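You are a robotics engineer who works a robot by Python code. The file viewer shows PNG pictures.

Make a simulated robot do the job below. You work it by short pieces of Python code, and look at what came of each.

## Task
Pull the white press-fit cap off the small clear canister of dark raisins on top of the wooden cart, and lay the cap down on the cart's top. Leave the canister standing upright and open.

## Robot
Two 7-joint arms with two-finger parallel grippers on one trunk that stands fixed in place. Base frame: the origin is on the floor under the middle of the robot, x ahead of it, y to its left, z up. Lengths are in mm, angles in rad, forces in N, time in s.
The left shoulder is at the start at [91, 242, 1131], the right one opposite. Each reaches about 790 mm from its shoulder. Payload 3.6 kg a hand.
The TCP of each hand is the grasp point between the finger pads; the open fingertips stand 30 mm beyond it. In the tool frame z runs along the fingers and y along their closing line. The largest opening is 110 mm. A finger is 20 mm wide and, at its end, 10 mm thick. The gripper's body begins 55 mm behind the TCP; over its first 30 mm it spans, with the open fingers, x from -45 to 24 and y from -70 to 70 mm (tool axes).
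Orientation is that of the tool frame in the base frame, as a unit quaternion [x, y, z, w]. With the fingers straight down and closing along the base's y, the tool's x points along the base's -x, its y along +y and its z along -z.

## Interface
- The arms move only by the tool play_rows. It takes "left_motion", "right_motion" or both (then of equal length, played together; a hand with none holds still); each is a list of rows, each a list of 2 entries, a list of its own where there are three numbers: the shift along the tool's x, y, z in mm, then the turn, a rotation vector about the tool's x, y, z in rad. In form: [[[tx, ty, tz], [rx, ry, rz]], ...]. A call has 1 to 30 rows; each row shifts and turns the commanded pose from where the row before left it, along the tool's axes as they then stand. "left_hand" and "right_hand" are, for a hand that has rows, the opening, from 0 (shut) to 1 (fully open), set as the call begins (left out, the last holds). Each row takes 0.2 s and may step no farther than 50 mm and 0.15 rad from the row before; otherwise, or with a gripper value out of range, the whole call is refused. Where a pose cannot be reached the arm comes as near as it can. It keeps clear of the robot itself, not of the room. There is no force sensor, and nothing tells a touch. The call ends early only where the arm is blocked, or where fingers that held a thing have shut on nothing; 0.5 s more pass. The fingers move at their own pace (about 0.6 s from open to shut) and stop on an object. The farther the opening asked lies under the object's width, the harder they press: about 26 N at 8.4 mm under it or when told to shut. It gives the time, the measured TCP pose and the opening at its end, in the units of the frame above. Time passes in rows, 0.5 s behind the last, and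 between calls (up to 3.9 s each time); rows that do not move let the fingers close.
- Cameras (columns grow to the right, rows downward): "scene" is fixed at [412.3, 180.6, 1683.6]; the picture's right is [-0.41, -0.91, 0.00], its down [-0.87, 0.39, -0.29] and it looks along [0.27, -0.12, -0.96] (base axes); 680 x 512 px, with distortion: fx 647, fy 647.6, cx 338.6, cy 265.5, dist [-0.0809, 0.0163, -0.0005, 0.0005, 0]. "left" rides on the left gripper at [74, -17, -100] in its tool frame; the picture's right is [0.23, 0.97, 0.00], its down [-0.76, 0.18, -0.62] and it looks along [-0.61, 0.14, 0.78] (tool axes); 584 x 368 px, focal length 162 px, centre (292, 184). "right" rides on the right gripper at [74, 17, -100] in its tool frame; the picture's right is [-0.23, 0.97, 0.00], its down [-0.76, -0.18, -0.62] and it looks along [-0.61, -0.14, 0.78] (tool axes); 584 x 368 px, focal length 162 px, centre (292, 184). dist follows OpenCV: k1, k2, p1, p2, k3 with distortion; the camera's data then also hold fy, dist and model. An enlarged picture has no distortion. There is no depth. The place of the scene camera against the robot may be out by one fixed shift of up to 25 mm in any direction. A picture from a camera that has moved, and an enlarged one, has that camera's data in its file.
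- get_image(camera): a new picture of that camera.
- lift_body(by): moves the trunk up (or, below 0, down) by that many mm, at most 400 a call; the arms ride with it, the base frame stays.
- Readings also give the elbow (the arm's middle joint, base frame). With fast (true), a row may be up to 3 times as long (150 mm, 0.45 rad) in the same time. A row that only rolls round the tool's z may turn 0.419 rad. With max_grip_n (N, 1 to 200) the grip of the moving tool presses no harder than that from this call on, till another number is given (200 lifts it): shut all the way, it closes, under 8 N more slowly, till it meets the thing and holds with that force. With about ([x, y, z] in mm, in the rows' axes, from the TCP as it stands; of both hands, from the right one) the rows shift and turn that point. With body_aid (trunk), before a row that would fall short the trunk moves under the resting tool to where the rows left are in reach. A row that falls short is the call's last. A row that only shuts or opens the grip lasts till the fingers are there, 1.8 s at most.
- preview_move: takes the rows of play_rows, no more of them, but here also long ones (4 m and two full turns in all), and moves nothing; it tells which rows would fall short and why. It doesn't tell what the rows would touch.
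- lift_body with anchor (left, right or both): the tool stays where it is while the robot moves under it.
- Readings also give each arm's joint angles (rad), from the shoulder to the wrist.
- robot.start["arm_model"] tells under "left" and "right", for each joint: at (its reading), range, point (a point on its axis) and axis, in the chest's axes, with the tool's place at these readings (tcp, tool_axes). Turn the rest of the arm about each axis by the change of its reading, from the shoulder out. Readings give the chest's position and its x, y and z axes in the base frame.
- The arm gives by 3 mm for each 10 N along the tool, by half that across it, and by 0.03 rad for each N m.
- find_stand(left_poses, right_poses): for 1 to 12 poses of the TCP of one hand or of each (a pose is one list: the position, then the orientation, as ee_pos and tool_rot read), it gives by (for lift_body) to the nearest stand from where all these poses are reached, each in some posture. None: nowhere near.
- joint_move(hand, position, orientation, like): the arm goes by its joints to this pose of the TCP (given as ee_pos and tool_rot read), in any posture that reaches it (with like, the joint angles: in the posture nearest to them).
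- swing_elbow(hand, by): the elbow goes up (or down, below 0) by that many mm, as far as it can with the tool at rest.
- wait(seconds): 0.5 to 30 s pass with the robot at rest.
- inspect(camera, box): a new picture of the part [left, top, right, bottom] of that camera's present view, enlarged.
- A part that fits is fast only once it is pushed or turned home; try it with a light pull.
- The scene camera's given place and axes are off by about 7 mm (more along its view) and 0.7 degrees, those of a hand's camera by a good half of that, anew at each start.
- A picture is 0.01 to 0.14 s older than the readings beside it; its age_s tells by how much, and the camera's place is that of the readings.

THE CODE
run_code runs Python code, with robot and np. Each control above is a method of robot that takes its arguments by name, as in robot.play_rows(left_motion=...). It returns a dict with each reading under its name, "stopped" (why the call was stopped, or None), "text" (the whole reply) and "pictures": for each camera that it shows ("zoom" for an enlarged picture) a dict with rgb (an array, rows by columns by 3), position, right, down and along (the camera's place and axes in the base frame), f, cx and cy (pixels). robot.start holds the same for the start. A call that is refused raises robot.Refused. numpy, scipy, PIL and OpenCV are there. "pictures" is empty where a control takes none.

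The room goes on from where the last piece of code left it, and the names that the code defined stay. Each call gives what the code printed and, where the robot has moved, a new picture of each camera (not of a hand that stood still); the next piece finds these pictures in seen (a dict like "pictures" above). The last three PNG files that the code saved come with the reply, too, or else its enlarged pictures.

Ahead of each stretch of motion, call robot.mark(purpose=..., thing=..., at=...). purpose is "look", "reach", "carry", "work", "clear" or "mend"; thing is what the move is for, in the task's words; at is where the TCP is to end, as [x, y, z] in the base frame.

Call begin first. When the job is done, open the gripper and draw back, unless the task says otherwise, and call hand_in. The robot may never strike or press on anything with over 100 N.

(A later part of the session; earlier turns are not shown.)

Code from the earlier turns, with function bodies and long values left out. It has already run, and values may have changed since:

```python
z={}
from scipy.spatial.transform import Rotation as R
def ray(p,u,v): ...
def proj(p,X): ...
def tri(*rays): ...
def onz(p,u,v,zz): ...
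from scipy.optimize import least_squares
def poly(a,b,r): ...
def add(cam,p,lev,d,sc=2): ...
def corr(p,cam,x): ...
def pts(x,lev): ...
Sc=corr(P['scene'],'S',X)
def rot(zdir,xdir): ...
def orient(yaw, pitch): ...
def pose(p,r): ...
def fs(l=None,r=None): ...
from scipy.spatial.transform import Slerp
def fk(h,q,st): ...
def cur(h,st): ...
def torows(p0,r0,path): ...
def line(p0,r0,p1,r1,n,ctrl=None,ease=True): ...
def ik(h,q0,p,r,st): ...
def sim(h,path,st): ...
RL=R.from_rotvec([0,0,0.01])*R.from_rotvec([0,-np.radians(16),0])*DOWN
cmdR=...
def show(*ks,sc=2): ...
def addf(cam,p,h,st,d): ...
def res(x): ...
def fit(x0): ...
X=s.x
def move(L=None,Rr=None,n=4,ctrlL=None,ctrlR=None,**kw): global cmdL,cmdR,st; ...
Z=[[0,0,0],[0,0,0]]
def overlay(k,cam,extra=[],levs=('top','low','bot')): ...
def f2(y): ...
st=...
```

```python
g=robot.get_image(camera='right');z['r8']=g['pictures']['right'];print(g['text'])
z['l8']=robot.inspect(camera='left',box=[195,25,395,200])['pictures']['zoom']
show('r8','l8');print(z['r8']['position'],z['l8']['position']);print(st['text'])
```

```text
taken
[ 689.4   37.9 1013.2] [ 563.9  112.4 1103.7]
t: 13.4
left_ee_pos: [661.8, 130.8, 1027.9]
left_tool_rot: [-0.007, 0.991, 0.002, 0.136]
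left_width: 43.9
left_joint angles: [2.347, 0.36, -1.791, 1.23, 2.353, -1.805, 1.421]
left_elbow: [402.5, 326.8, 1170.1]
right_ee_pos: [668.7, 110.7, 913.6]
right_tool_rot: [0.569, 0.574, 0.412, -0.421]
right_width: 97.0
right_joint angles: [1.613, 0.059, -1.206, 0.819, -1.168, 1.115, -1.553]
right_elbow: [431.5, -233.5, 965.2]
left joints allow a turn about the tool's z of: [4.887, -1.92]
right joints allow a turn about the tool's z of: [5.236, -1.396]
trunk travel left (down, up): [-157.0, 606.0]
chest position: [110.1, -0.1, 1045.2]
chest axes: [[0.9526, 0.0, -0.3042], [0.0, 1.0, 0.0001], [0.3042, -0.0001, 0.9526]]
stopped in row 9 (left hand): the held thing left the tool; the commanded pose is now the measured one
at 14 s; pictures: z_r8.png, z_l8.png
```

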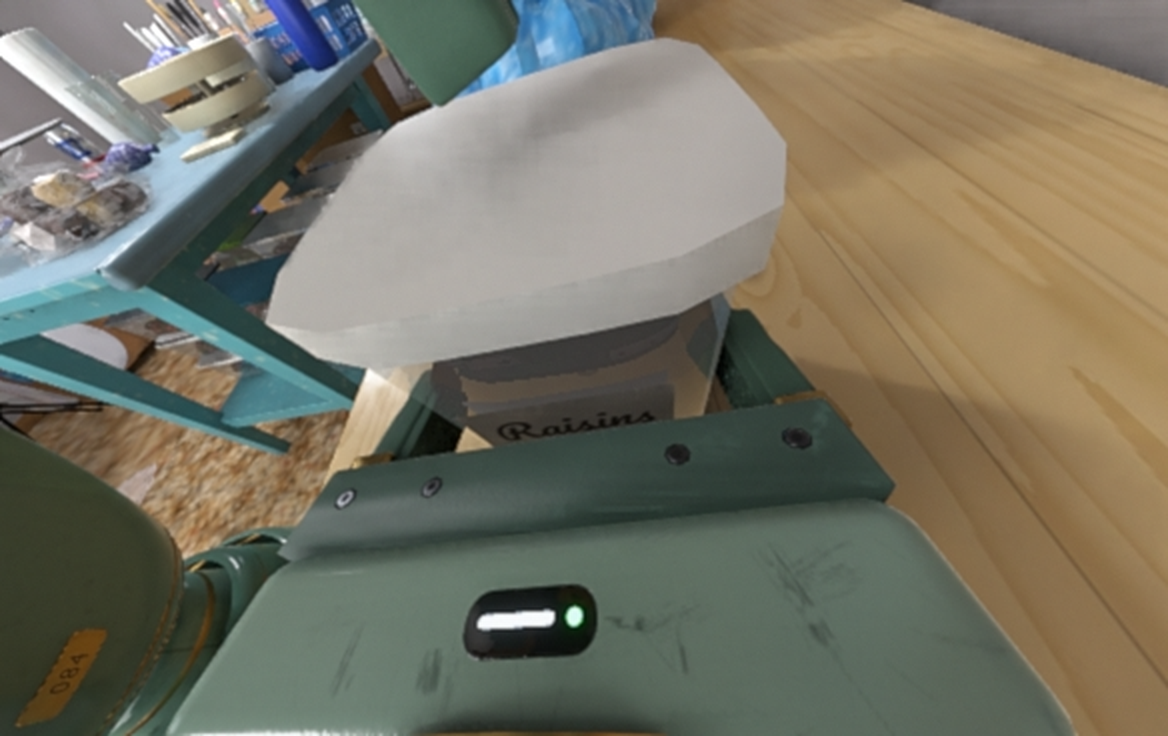

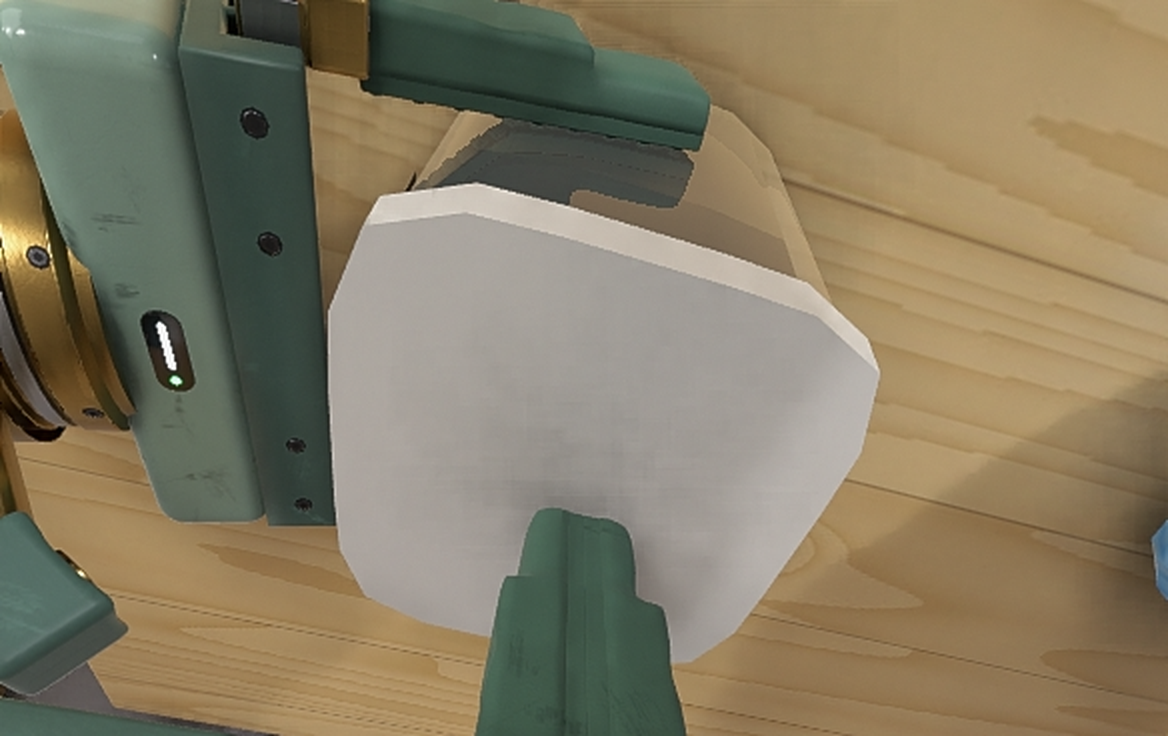

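```python
def capfit(k,cam,ct,cl,full=False):
    p=corr(z[k],cam,X);c0=np.array([X[0],X[1],X[6]])
    def f(y):
        r=[];Rm=R.from_rotvec(y[3:6]) if full else R.identity()
        for lev,dd in(('top',ct),('low',cl)):
            for i,uv in dd.items(): r+=list((proj(p,Rm.apply(pts(X,lev)[i]-c0)+c0+y[:3])[0]*2+.5-uv)/2)
        return np.array(r)
    s=least_squares(f,np.zeros(6 if full else 3),loss='soft_l1');return c0+s.x[:3]-z[k]['position'],s.x[3:],s.cost
a7=capfit('l7','L',{4:(323,244),5:(439,230),6:(845,338),7:(915,398),8:(894,472),9:(746,647),10:(703,673),11:(640,675),0:(410,634),1:(345,610),2:(314,565),3:(289,335)},{4:(344,204),5:(455,190),6:(834,294),7:(900,353)})
a8=capfit('l8','L',{4:(365,225),5:(466,212),6:(816,316),7:(880,374),8:(860,453),9:(734,635),10:(692,661),0:(423,620),1:(367,597),2:(339,550),3:(328,313)},{4:(380,197),5:(476,182),6:(808,282),7:(869,338)})
print(a7,a8,a8[0]-a7[0])
b7=capfit('r7','R',{10:(662,44),11:(697,51),0:(783,152),5:(271,325)},{1:(762,272),2:(681,316),4:(326,362)})
b8=capfit('r8','R',{10:(662,38),11:(698,45),0:(786,143),5:(265,321)},{1:(766,267),2:(683,312),4:(320,359)})
print(b7,b8,b8[0]-b7[0])
z['r8z']=robot.inspect(camera='right',box=[290,90,410,190])['pictures']['zoom'];show('r8z')
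```

```text
(array([104.928,  18.174, -95.885]), array([], dtype=float64), np.float64(10.675172369703095)) (array([ 104.806,   17.337, -121.152]), array([], dtype=float64), np.float64(8.779721411600235)) [ -0.123  -0.837 -25.267]
(array([-20.628,  89.955, -31.712]), array([], dtype=float64), np.float64(26.186632547030868)) (array([-20.446,  89.713, -30.226]), array([], dtype=float64), np.float64(26.167324553319343)) [ 0.182 -0.242  1.485]
at 14 s; pictures: z_r8z.png
```

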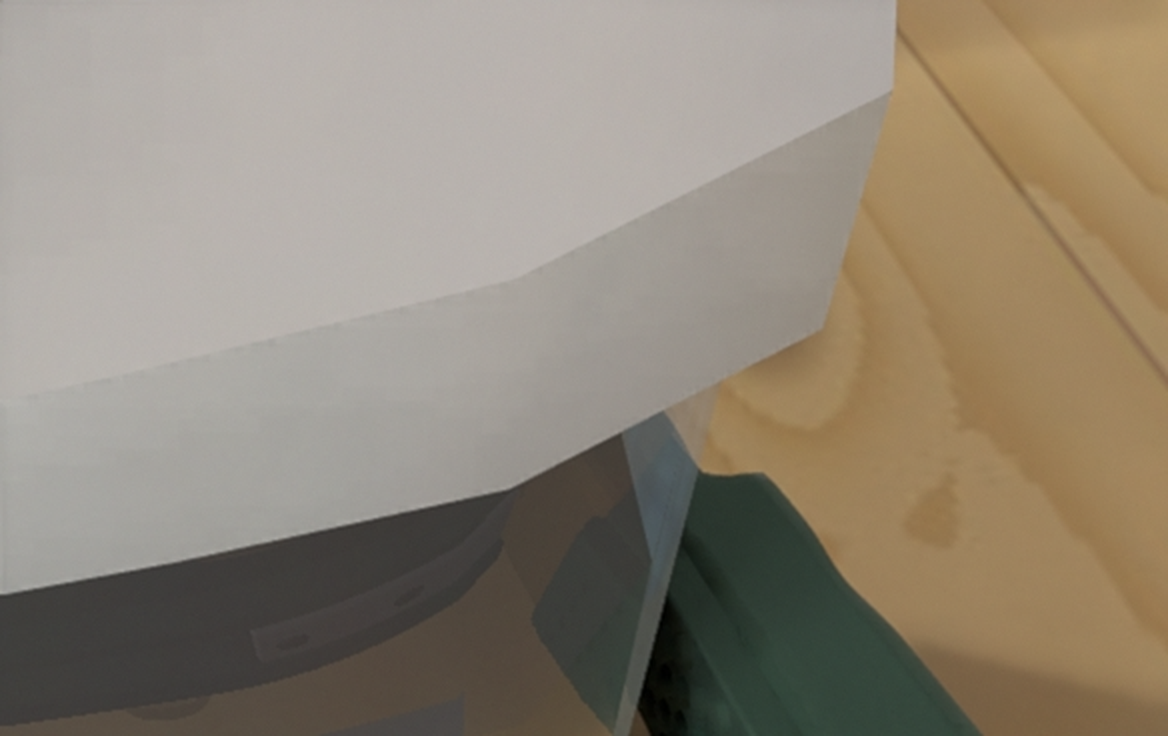

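```python
cmdL=(np.array([661.2,129.7,1028.0]),R.from_quat(st['left_tool_rot']));RL2=cmdL[1]
robot.mark(purpose='mend',thing='white press-fit cap',at=[661.8,128.7,997.5])
p=line(*cmdL,[661.8,128.7,997.5],RL2,4)
st=robot.play_rows(left_motion=[Z]+torows(*cmdL,p),left_hand=1);cmdL=p[-1]
print(st['stopped'],st['t'],st['left_ee_pos'],st['left_width'])
if st['stopped'] is None and st['left_ee_pos'][2]<1001:
    st=robot.play_rows(left_motion=[Z],left_hand=0);print(st['text'])
z['r9']=robot.get_image(camera='right')['pictures']['right']
z['l9']=robot.inspect(camera='left',box=[195,40,395,215])['pictures']['zoom']
show('r9','l9')
```

```text
None 15.6 [662.8, 128.3, 997.9] 109.4
t: 16.6
left_ee_pos: [662.8, 128.7, 998.1]
left_tool_rot: [-0.007, 0.99, -0.001, 0.137]
left_width: 104.8
left_joint angles: [2.299, 0.38, -1.796, 1.283, 2.283, -1.742, 1.428]
left_elbow: [403.2, 330.0, 1154.1]
right_ee_pos: [668.5, 110.8, 913.6]
right_tool_rot: [0.569, 0.574, 0.412, -0.421]
right_width: 97.0
right_joint angles: [1.613, 0.059, -1.206, 0.817, -1.168, 1.115, -1.553]
right_elbow: [431.5, -233.5, 965.2]
left joints allow a turn about the tool's z of: [4.887, -1.92]
trunk travel left (down, up): [-157.0, 606.0]
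chest position: [109.8, -0.0, 1045.2]
chest axes: [[0.9527, 0.0, -0.3039], [0.0, 1.0, 0.0], [0.3039, 0.0, 0.9527]]
at 17 s; pictures: scene, left, z_r9.png, z_l9.png
```

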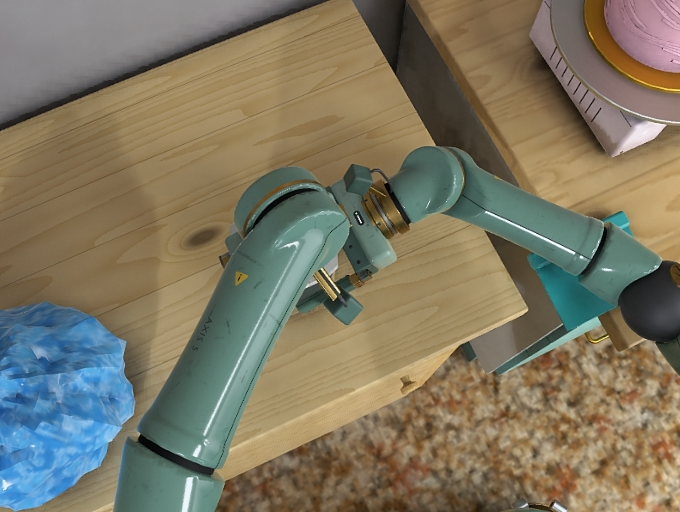

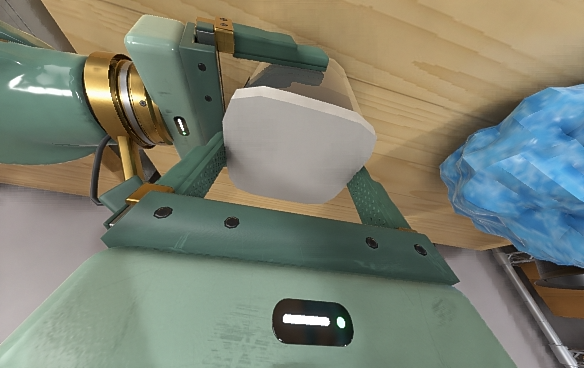

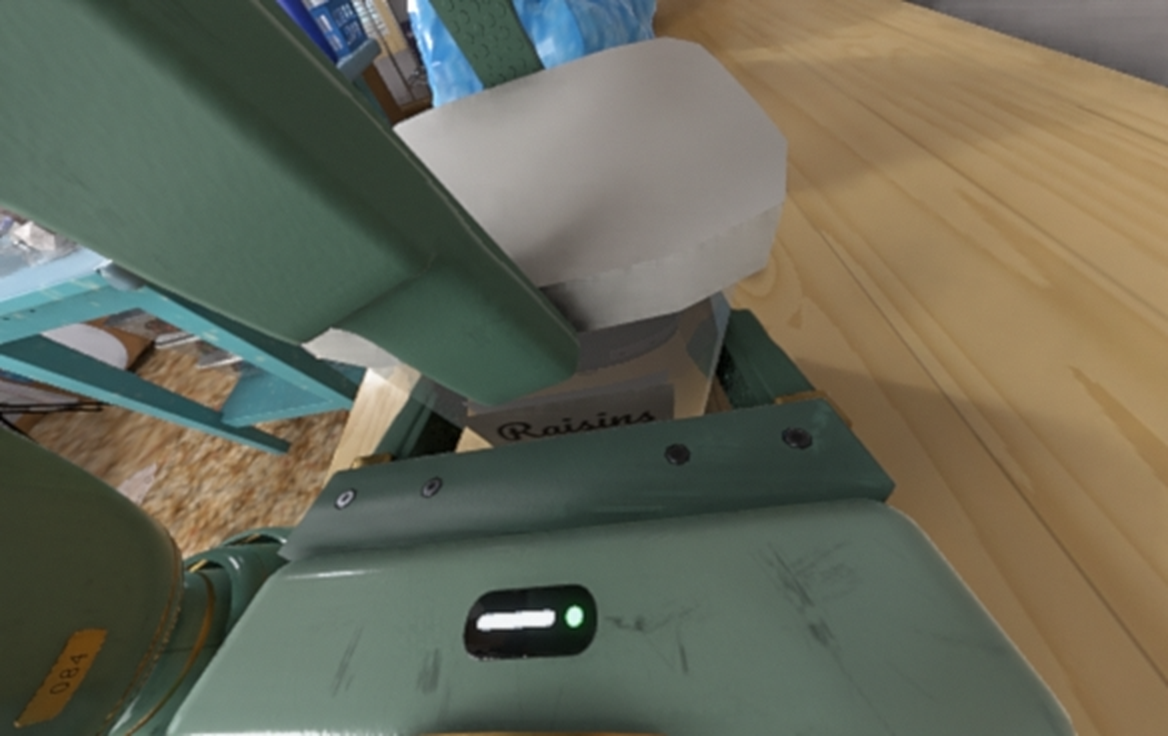

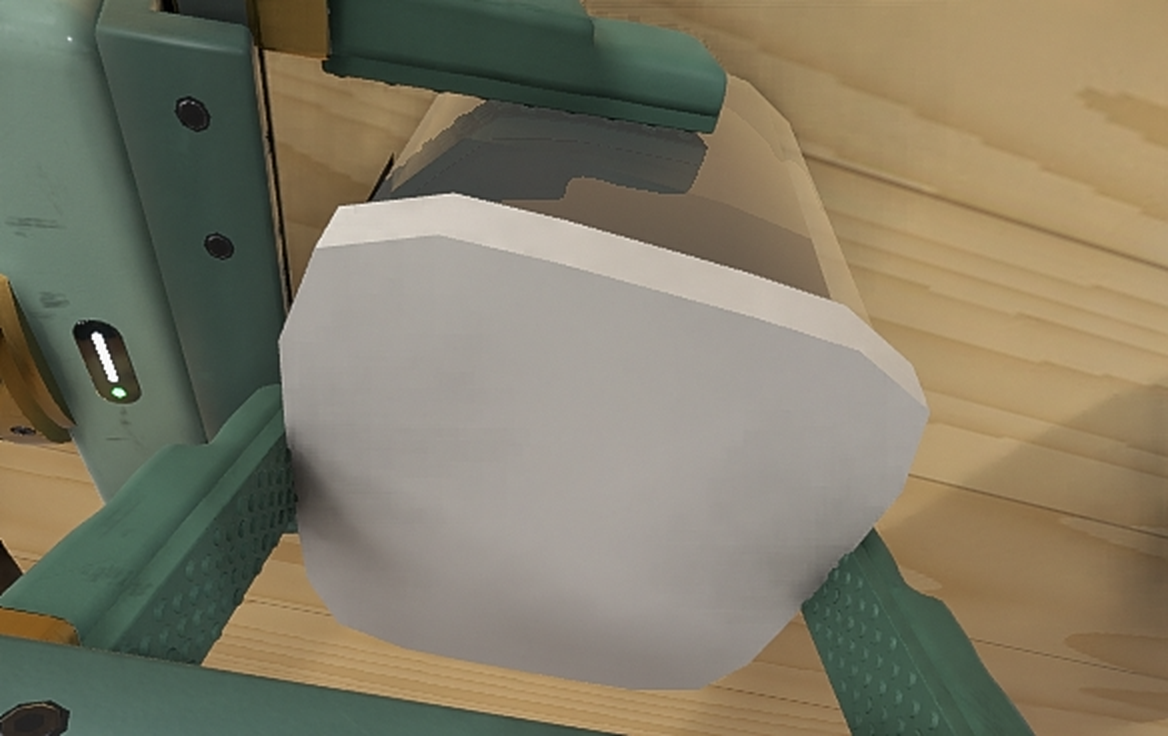

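```python
robot.mark(purpose='work',thing='white press-fit cap',at=[661.8,128.7,1005.5])
move(L=(cmdL[0]+[0,0,8],RL2),n=5)
z['r10']=robot.get_image(camera='right')['pictures']['right']
z['l10']=robot.inspect(camera='left',box=[195,40,395,215])['pictures']['zoom']
show('r10','l10');print(st['text'])
```

```text
{'stopped': None, 't': 18.0, 'left_ee_pos': [661.8, 129.0, 1004.5], 'left_tool_rot': [-0.007, 0.99, -0.001, 0.138], 'left_width': 104.8, 'right_ee_pos': [668.5, 110.8, 913.6], 'right_tool_rot': [0.569, 0.574, 0.412, -0.421], 'right_width': 97.0, 'right_elbow': [431.5, -233.5, 965.2]}
t: 18.0
left_ee_pos: [661.8, 129.0, 1004.5]
left_tool_rot: [-0.007, 0.99, -0.001, 0.138]
left_width: 104.8
left_joint angles: [2.309, 0.377, -1.792, 1.278, 2.295, -1.754, 1.431]
left_elbow: [405.0, 330.9, 1155.6]
right_ee_pos: [668.5, 110.8, 913.6]
right_tool_rot: [0.569, 0.574, 0.412, -0.421]
right_width: 97.0
right_joint angles: [1.613, 0.061, -1.206, 0.82, -1.168, 1.114, -1.553]
right_elbow: [431.5, -233.5, 965.2]
left joints allow a turn about the tool's z of: [4.887, -1.92]
trunk travel left (down, up): [-157.0, 606.0]
chest position: [110.0, -0.0, 1045.2]
chest axes: [[0.9526, 0.0, -0.3042], [0.0, 1.0, 0.0], [0.3042, 0.0, 0.9526]]
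at 18 s; pictures: scene, left, z_r10.png, z_l10.png
```

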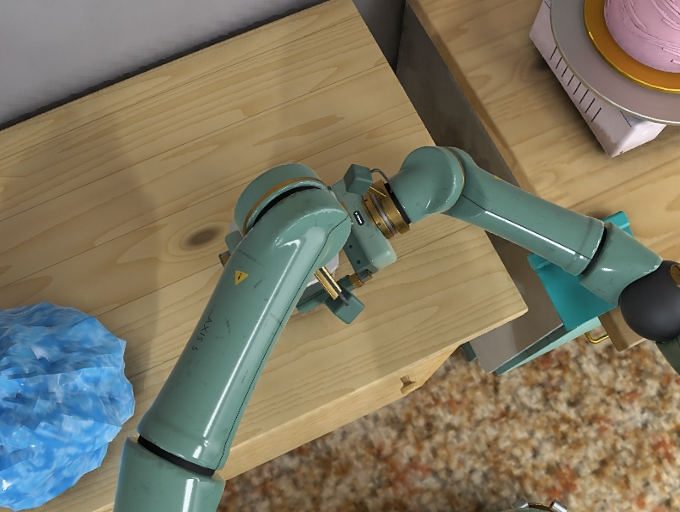

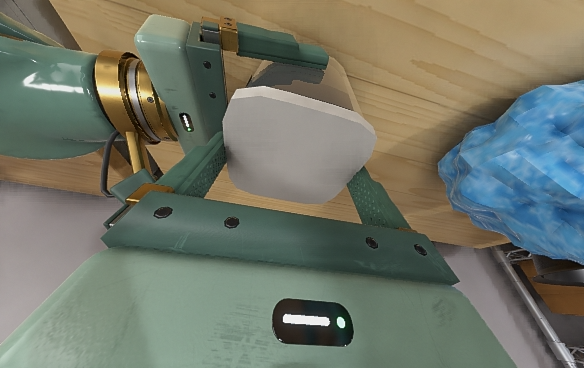

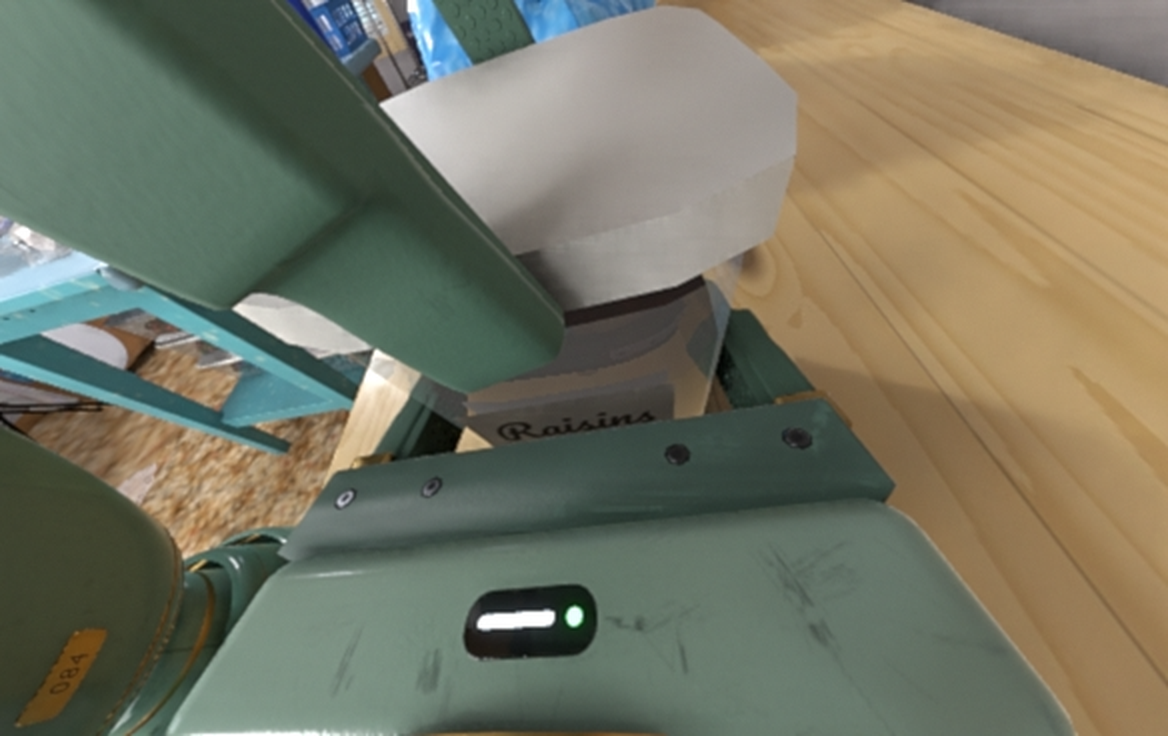

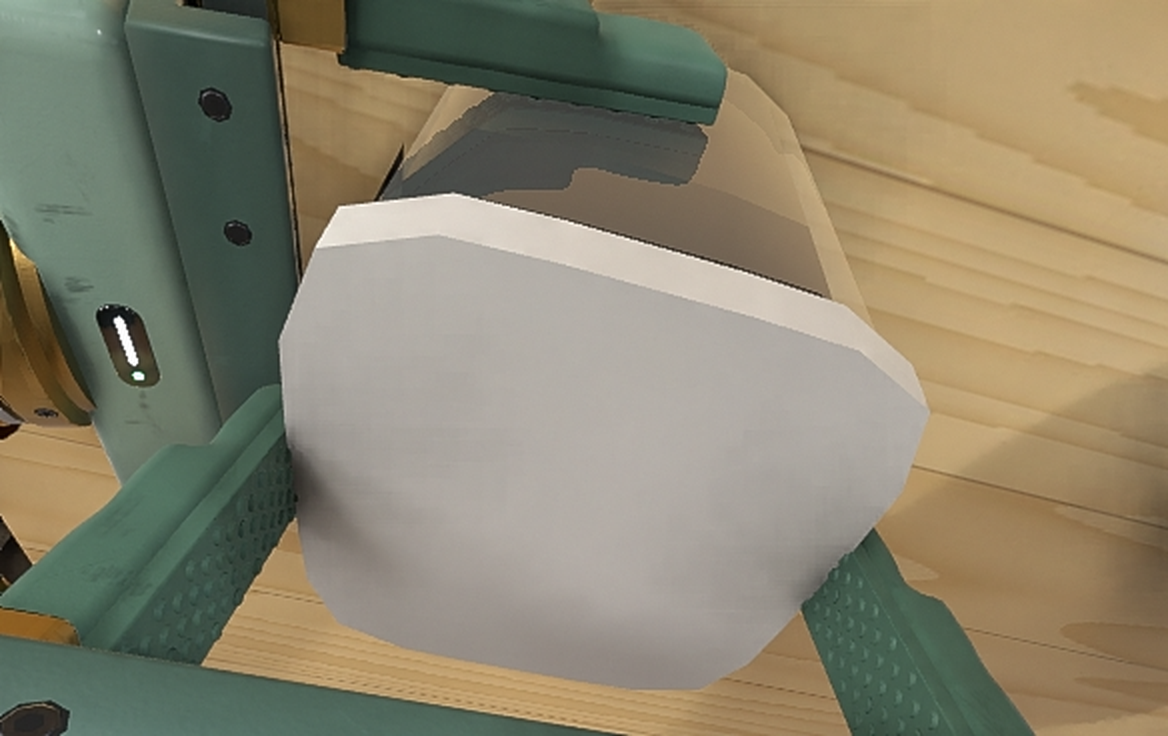

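```python
from scipy.interpolate import BSpline
print('bag',tri(ray(corr(seen['left'],'L',X),438,167),ray(Sc,127,342)))
RP=R.from_rotvec([0,np.radians(6),0])*RL2
def bez(ctrl,r0,r1,n):
    from math import comb
    c=np.array(ctrl,float);m=len(c)-1;ts=np.linspace(0,1,400)
    B=sum(comb(m,i)*((1-ts)**(m-i)*ts**i)[:,None]*c[i] for i in range(m+1))
    s=np.r_[0,np.cumsum(np.linalg.norm(np.diff(B,axis=0),axis=1))];s/=s[-1]
    sl=Slerp([0,1],R.concatenate([r0,r1]));out=[]
    for i in range(1,n+1):
        t=i/n;t=min(1,0.3*t+0.7*(3*t*t-2*t**3))
        out.append((np.array([np.interp(t,s,B[:,j]) for j in range(3)]),sl(t)))
    return out
p=bez([cmdL[0],cmdL[0]+[0,0,45],[640,180,1025],[583,262,1035],[585,252,1010],[585,250,903]],cmdL[1],RP,16)
for a,b in p: print(a)
rows=torows(*cmdL,p)
pv=robot.preview_move(left_motion=rows)['text'];print(pv)
if 'every row' in pv:
    robot.mark(purpose='carry',thing='white press-fit cap',at=[585,250,892])
    st=robot.play_rows(left_motion=rows);cmdL=p[-1];print(st['text'])
z['r11']=robot.inspect(camera='right',box=[100,0,400,200])['pictures']['zoom']
z['l11']=robot.inspect(camera='left',box=[195,40,395,215])['pictures']['zoom']
show('r11','l11')
```

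```text
bag (array([675.533, 338.908, 911.981]), [np.float64(12.500007445201838), np.float64(12.500007445202035)])
[ 661.552  129.266 1012.271]
[ 659.66   133.322 1021.614]
[ 654.451  143.682 1028.464]
[ 646.877  157.77  1031.174]
[ 637.816  173.723 1031.324]
[ 627.652  190.772 1029.568]
[ 616.728  208.251 1025.707]
[ 605.585  225.171 1018.601]
[ 595.611  239.31  1006.055]
[589.223 247.433 987.969]
[586.407 250.329 968.489]
[585.378 250.907 950.175]
[585.065 250.722 933.921]
[585.    250.395 920.291]
[584.998 250.141 909.809]
[585. 250. 903.]
every row is in reach
t: 21.6
left_ee_pos: [586.3, 249.8, 901.6]
left_tool_rot: [-0.005, 0.997, 0.002, 0.083]
left_width: 104.8
left_joint angles: [2.199, 0.833, -1.841, 1.752, 2.152, -1.682, 1.421]
left_elbow: [353.9, 452.9, 1102.7]
right_ee_pos: [668.5, 110.8, 913.6]
right_tool_rot: [0.569, 0.574, 0.412, -0.421]
right_width: 97.0
right_joint angles: [1.613, 0.061, -1.206, 0.82, -1.168, 1.115, -1.553]
right_elbow: [431.5, -233.5, 965.2]
left joints allow a turn about the tool's z of: [5.061, -1.92]
trunk travel left (down, up): [-157.0, 606.0]
chest position: [110.1, -0.1, 1045.2]
chest axes: [[0.9526, 0.0001, -0.3043], [0.0, 1.0, 0.0001], [0.3043, -0.0001, 0.9526]]
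at 22 s; pictures: scene, left, z_r11.png, z_l11.png
```

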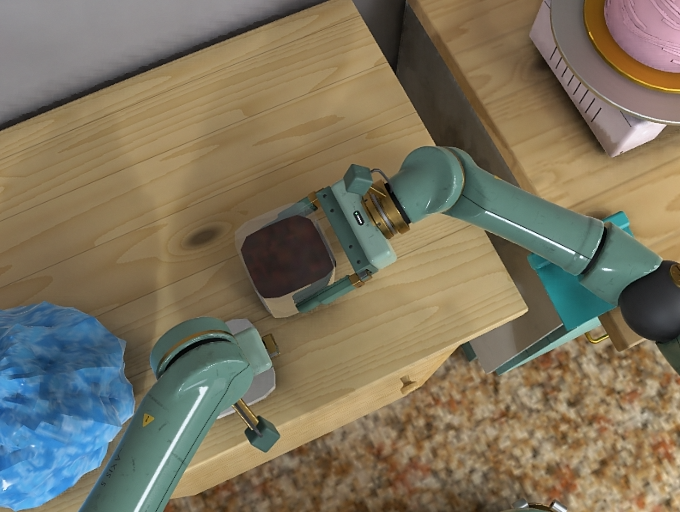

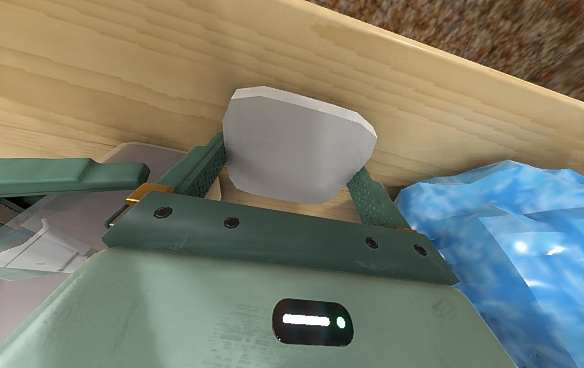

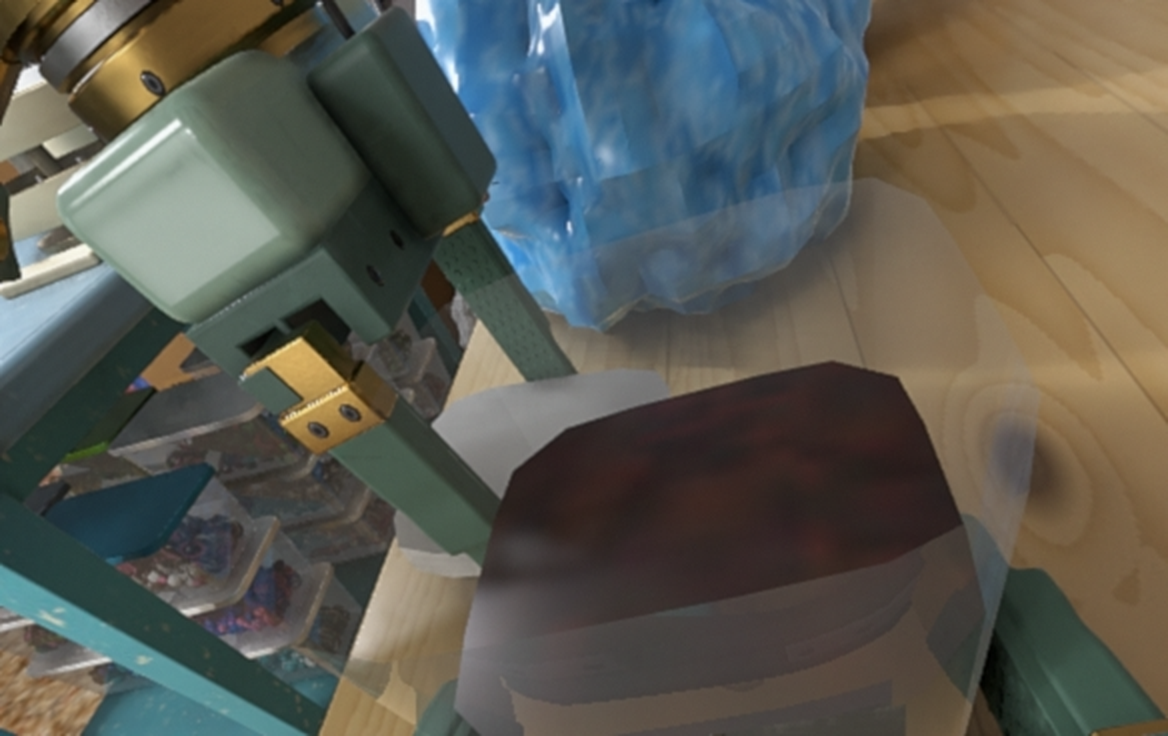

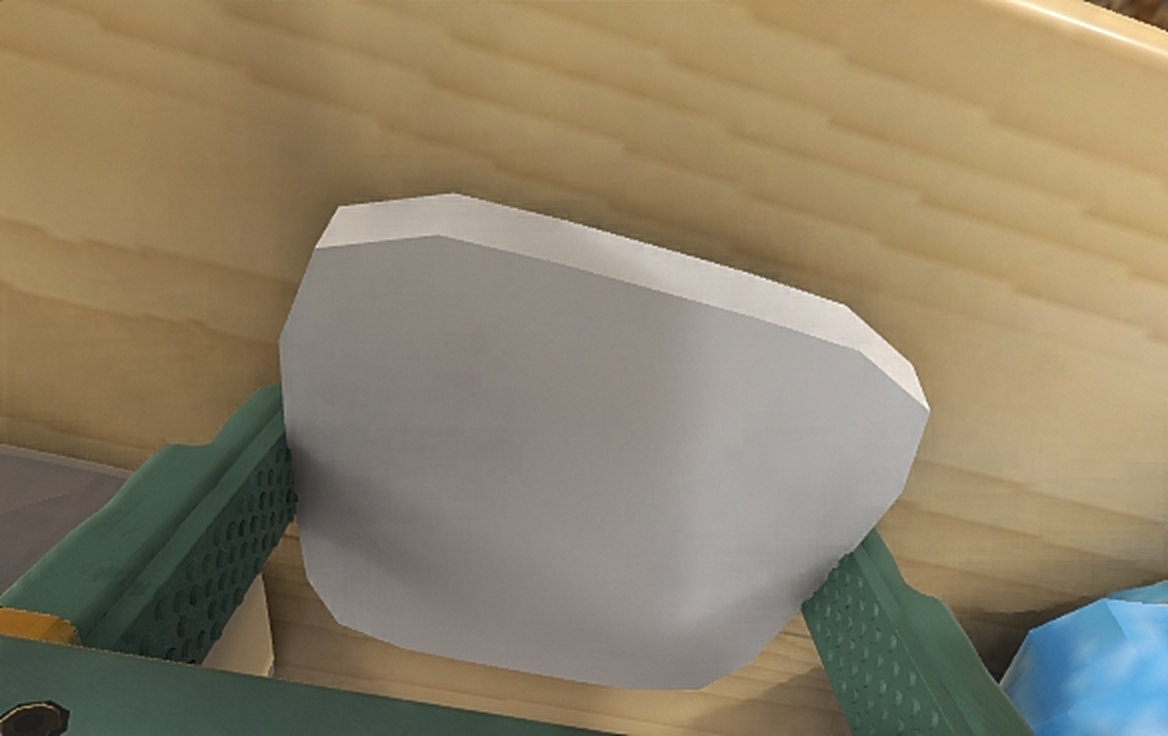

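```python
move(L=([585,250,892.5],RP),n=3)
robot.mark(purpose='clear',thing='white press-fit cap and canister of raisins',at=[555,252,1005])
st=robot.play_rows(left_motion=[Z],right_motion=[Z],left_hand=1,right_hand=1);print(st['text'])
z['l12']=robot.inspect(camera='left',box=[195,40,395,215])['pictures']['zoom'];show('l12')
```

```text
{'stopped': None, 't': 22.4, 'left_ee_pos': [586.6, 249.5, 892.9], 'left_tool_rot': [-0.005, 0.997, 0.002, 0.083], 'left_width': 104.8, 'right_ee_pos': [668.5, 110.8, 913.6], 'right_tool_rot': [0.569, 0.574, 0.412, -0.421], 'right_width': 97.0, 'right_elbow': [431.5, -233.5, 965.2]}
t: 23.0
left_ee_pos: [586.4, 250.0, 893.3]
left_tool_rot: [-0.005, 0.997, 0.002, 0.083]
left_width: 110.3
left_joint angles: [2.178, 0.834, -1.843, 1.758, 2.126, -1.663, 1.417]
left_elbow: [349.6, 453.5, 1096.0]
right_ee_pos: [669.1, 111.0, 913.7]
right_tool_rot: [0.569, 0.574, 0.412, -0.421]
right_width: 110.1
right_joint angles: [1.614, 0.058, -1.206, 0.812, -1.168, 1.119, -1.557]
right_elbow: [433.2, -232.1, 964.7]
left joints allow a turn about the tool's z of: [5.061, -1.92]
right joints allow a turn about the tool's z of: [5.236, -1.396]
trunk travel left (down, up): [-157.0, 606.0]
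chest position: [110.0, 0.1, 1045.1]
chest axes: [[0.9526, 0.0, -0.3042], [0.0, 1.0, -0.0001], [0.3042, 0.0001, 0.9526]]
at 23 s; pictures: scene, right, left, z_l12.png
```

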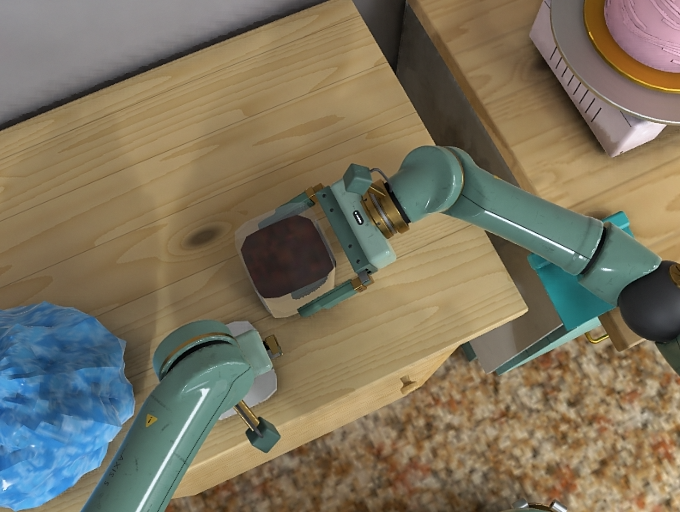

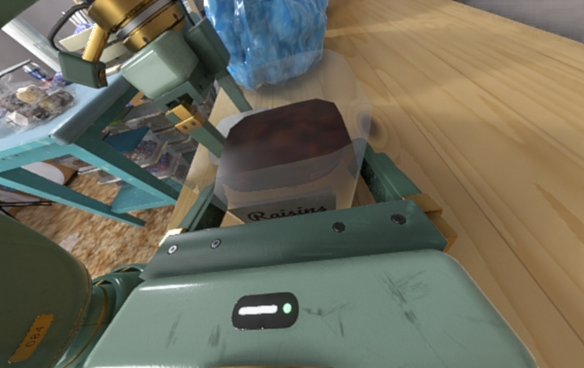

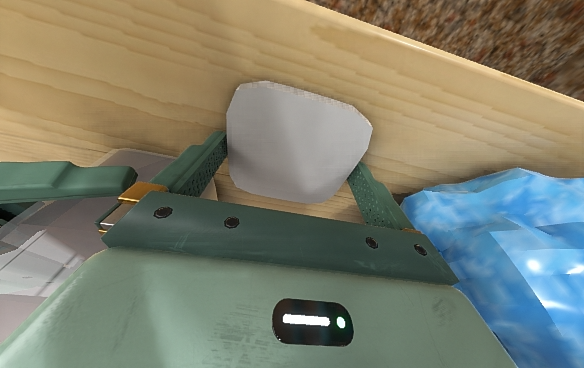

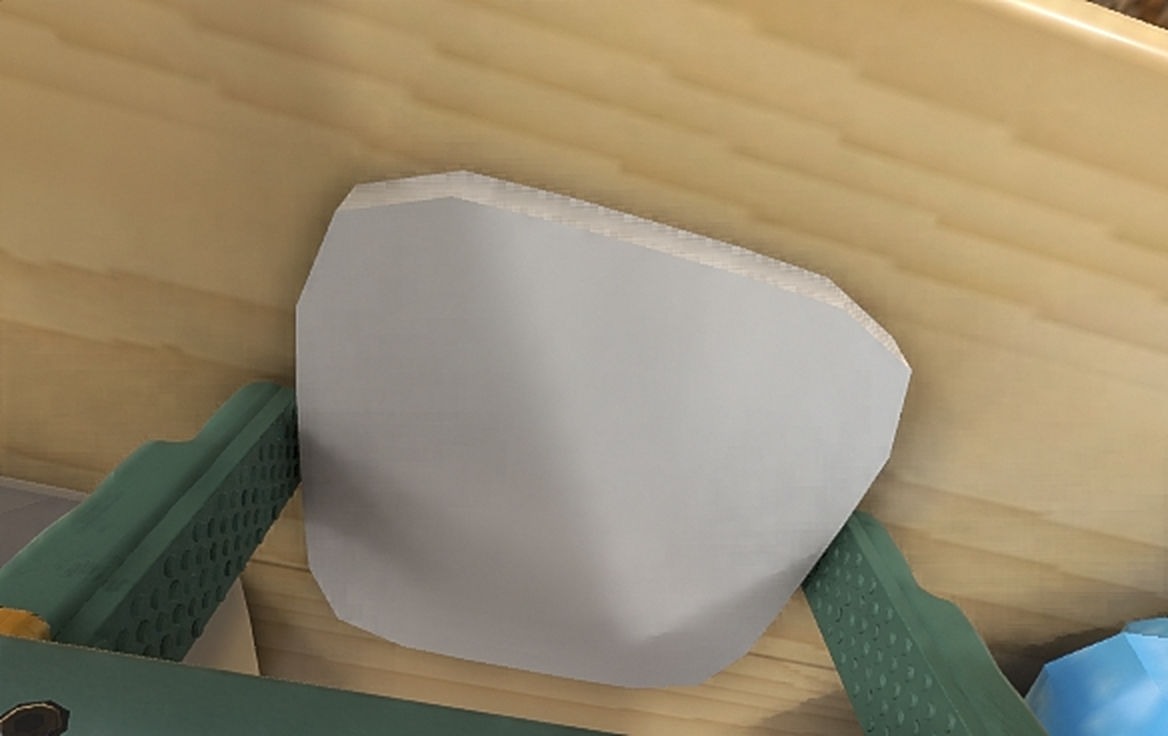

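```python
tl=cmdL[0]+[-45,0,125];tr=cmdR[0]+cmdR[1].apply([10,0,-135])
robot.mark(purpose='clear',thing='white press-fit cap and canister of raisins',at=[float(v) for v in tl])
move(L=(tl,cmdL[1]),Rr=(tr,cmdR[1]),n=7)
z['s13']=robot.inspect(camera='scene',box=[130,180,400,440])['pictures']['zoom']
z['r13']=robot.inspect(camera='right',box=[170,10,390,170])['pictures']['zoom'];show('s13','r13',sc=1)
```

```text
{'stopped': None, 't': 25.0, 'left_ee_pos': [540.4, 249.9, 1014.8], 'left_tool_rot': [-0.005, 0.997, 0.002, 0.083], 'left_width': 110.3, 'right_ee_pos': [671.9, -13.4, 961.8], 'right_tool_rot': [0.569, 0.574, 0.412, -0.421], 'right_width': 110.1, 'right_elbow': [422.8, -335.7, 980.6]}
at 25 s; pictures: scene, right, left, z_s13.png, z_r13.png
```

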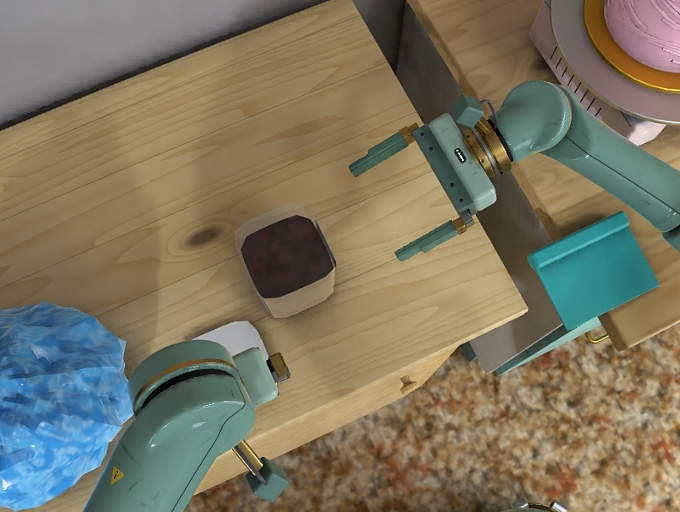

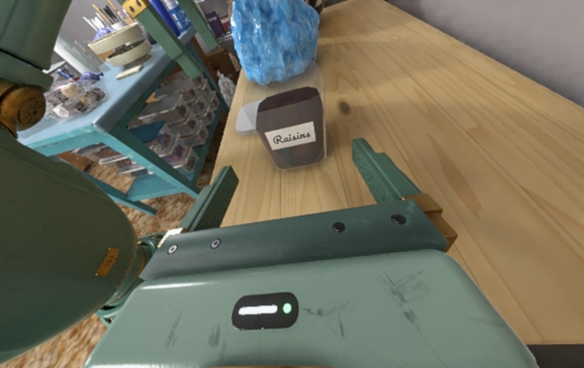

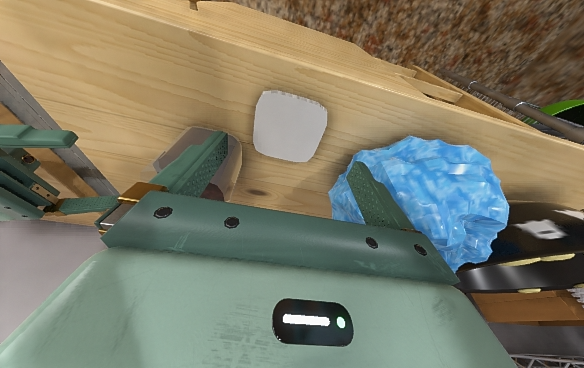

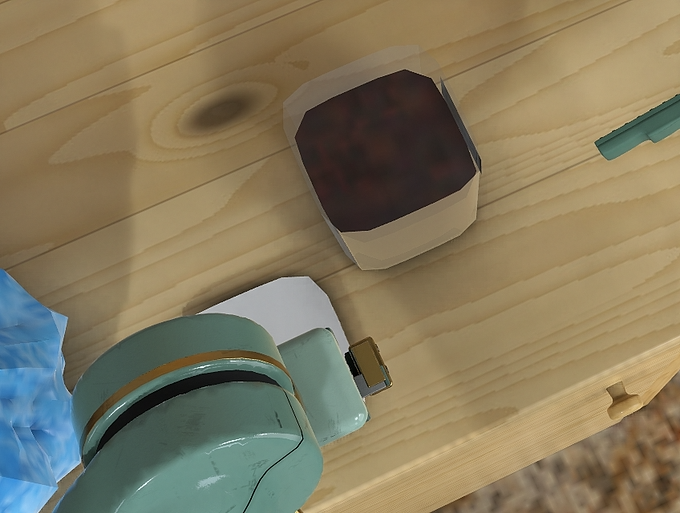

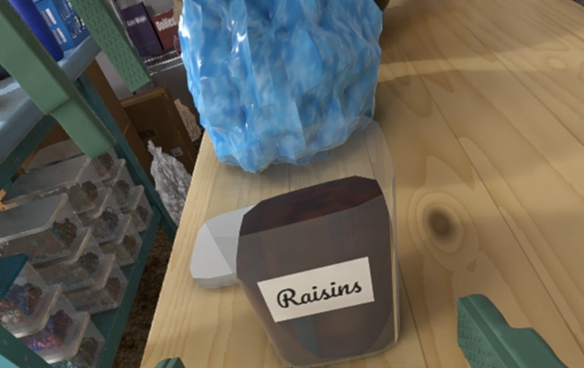

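Request:
hand_in()

```text
Handed in.
```

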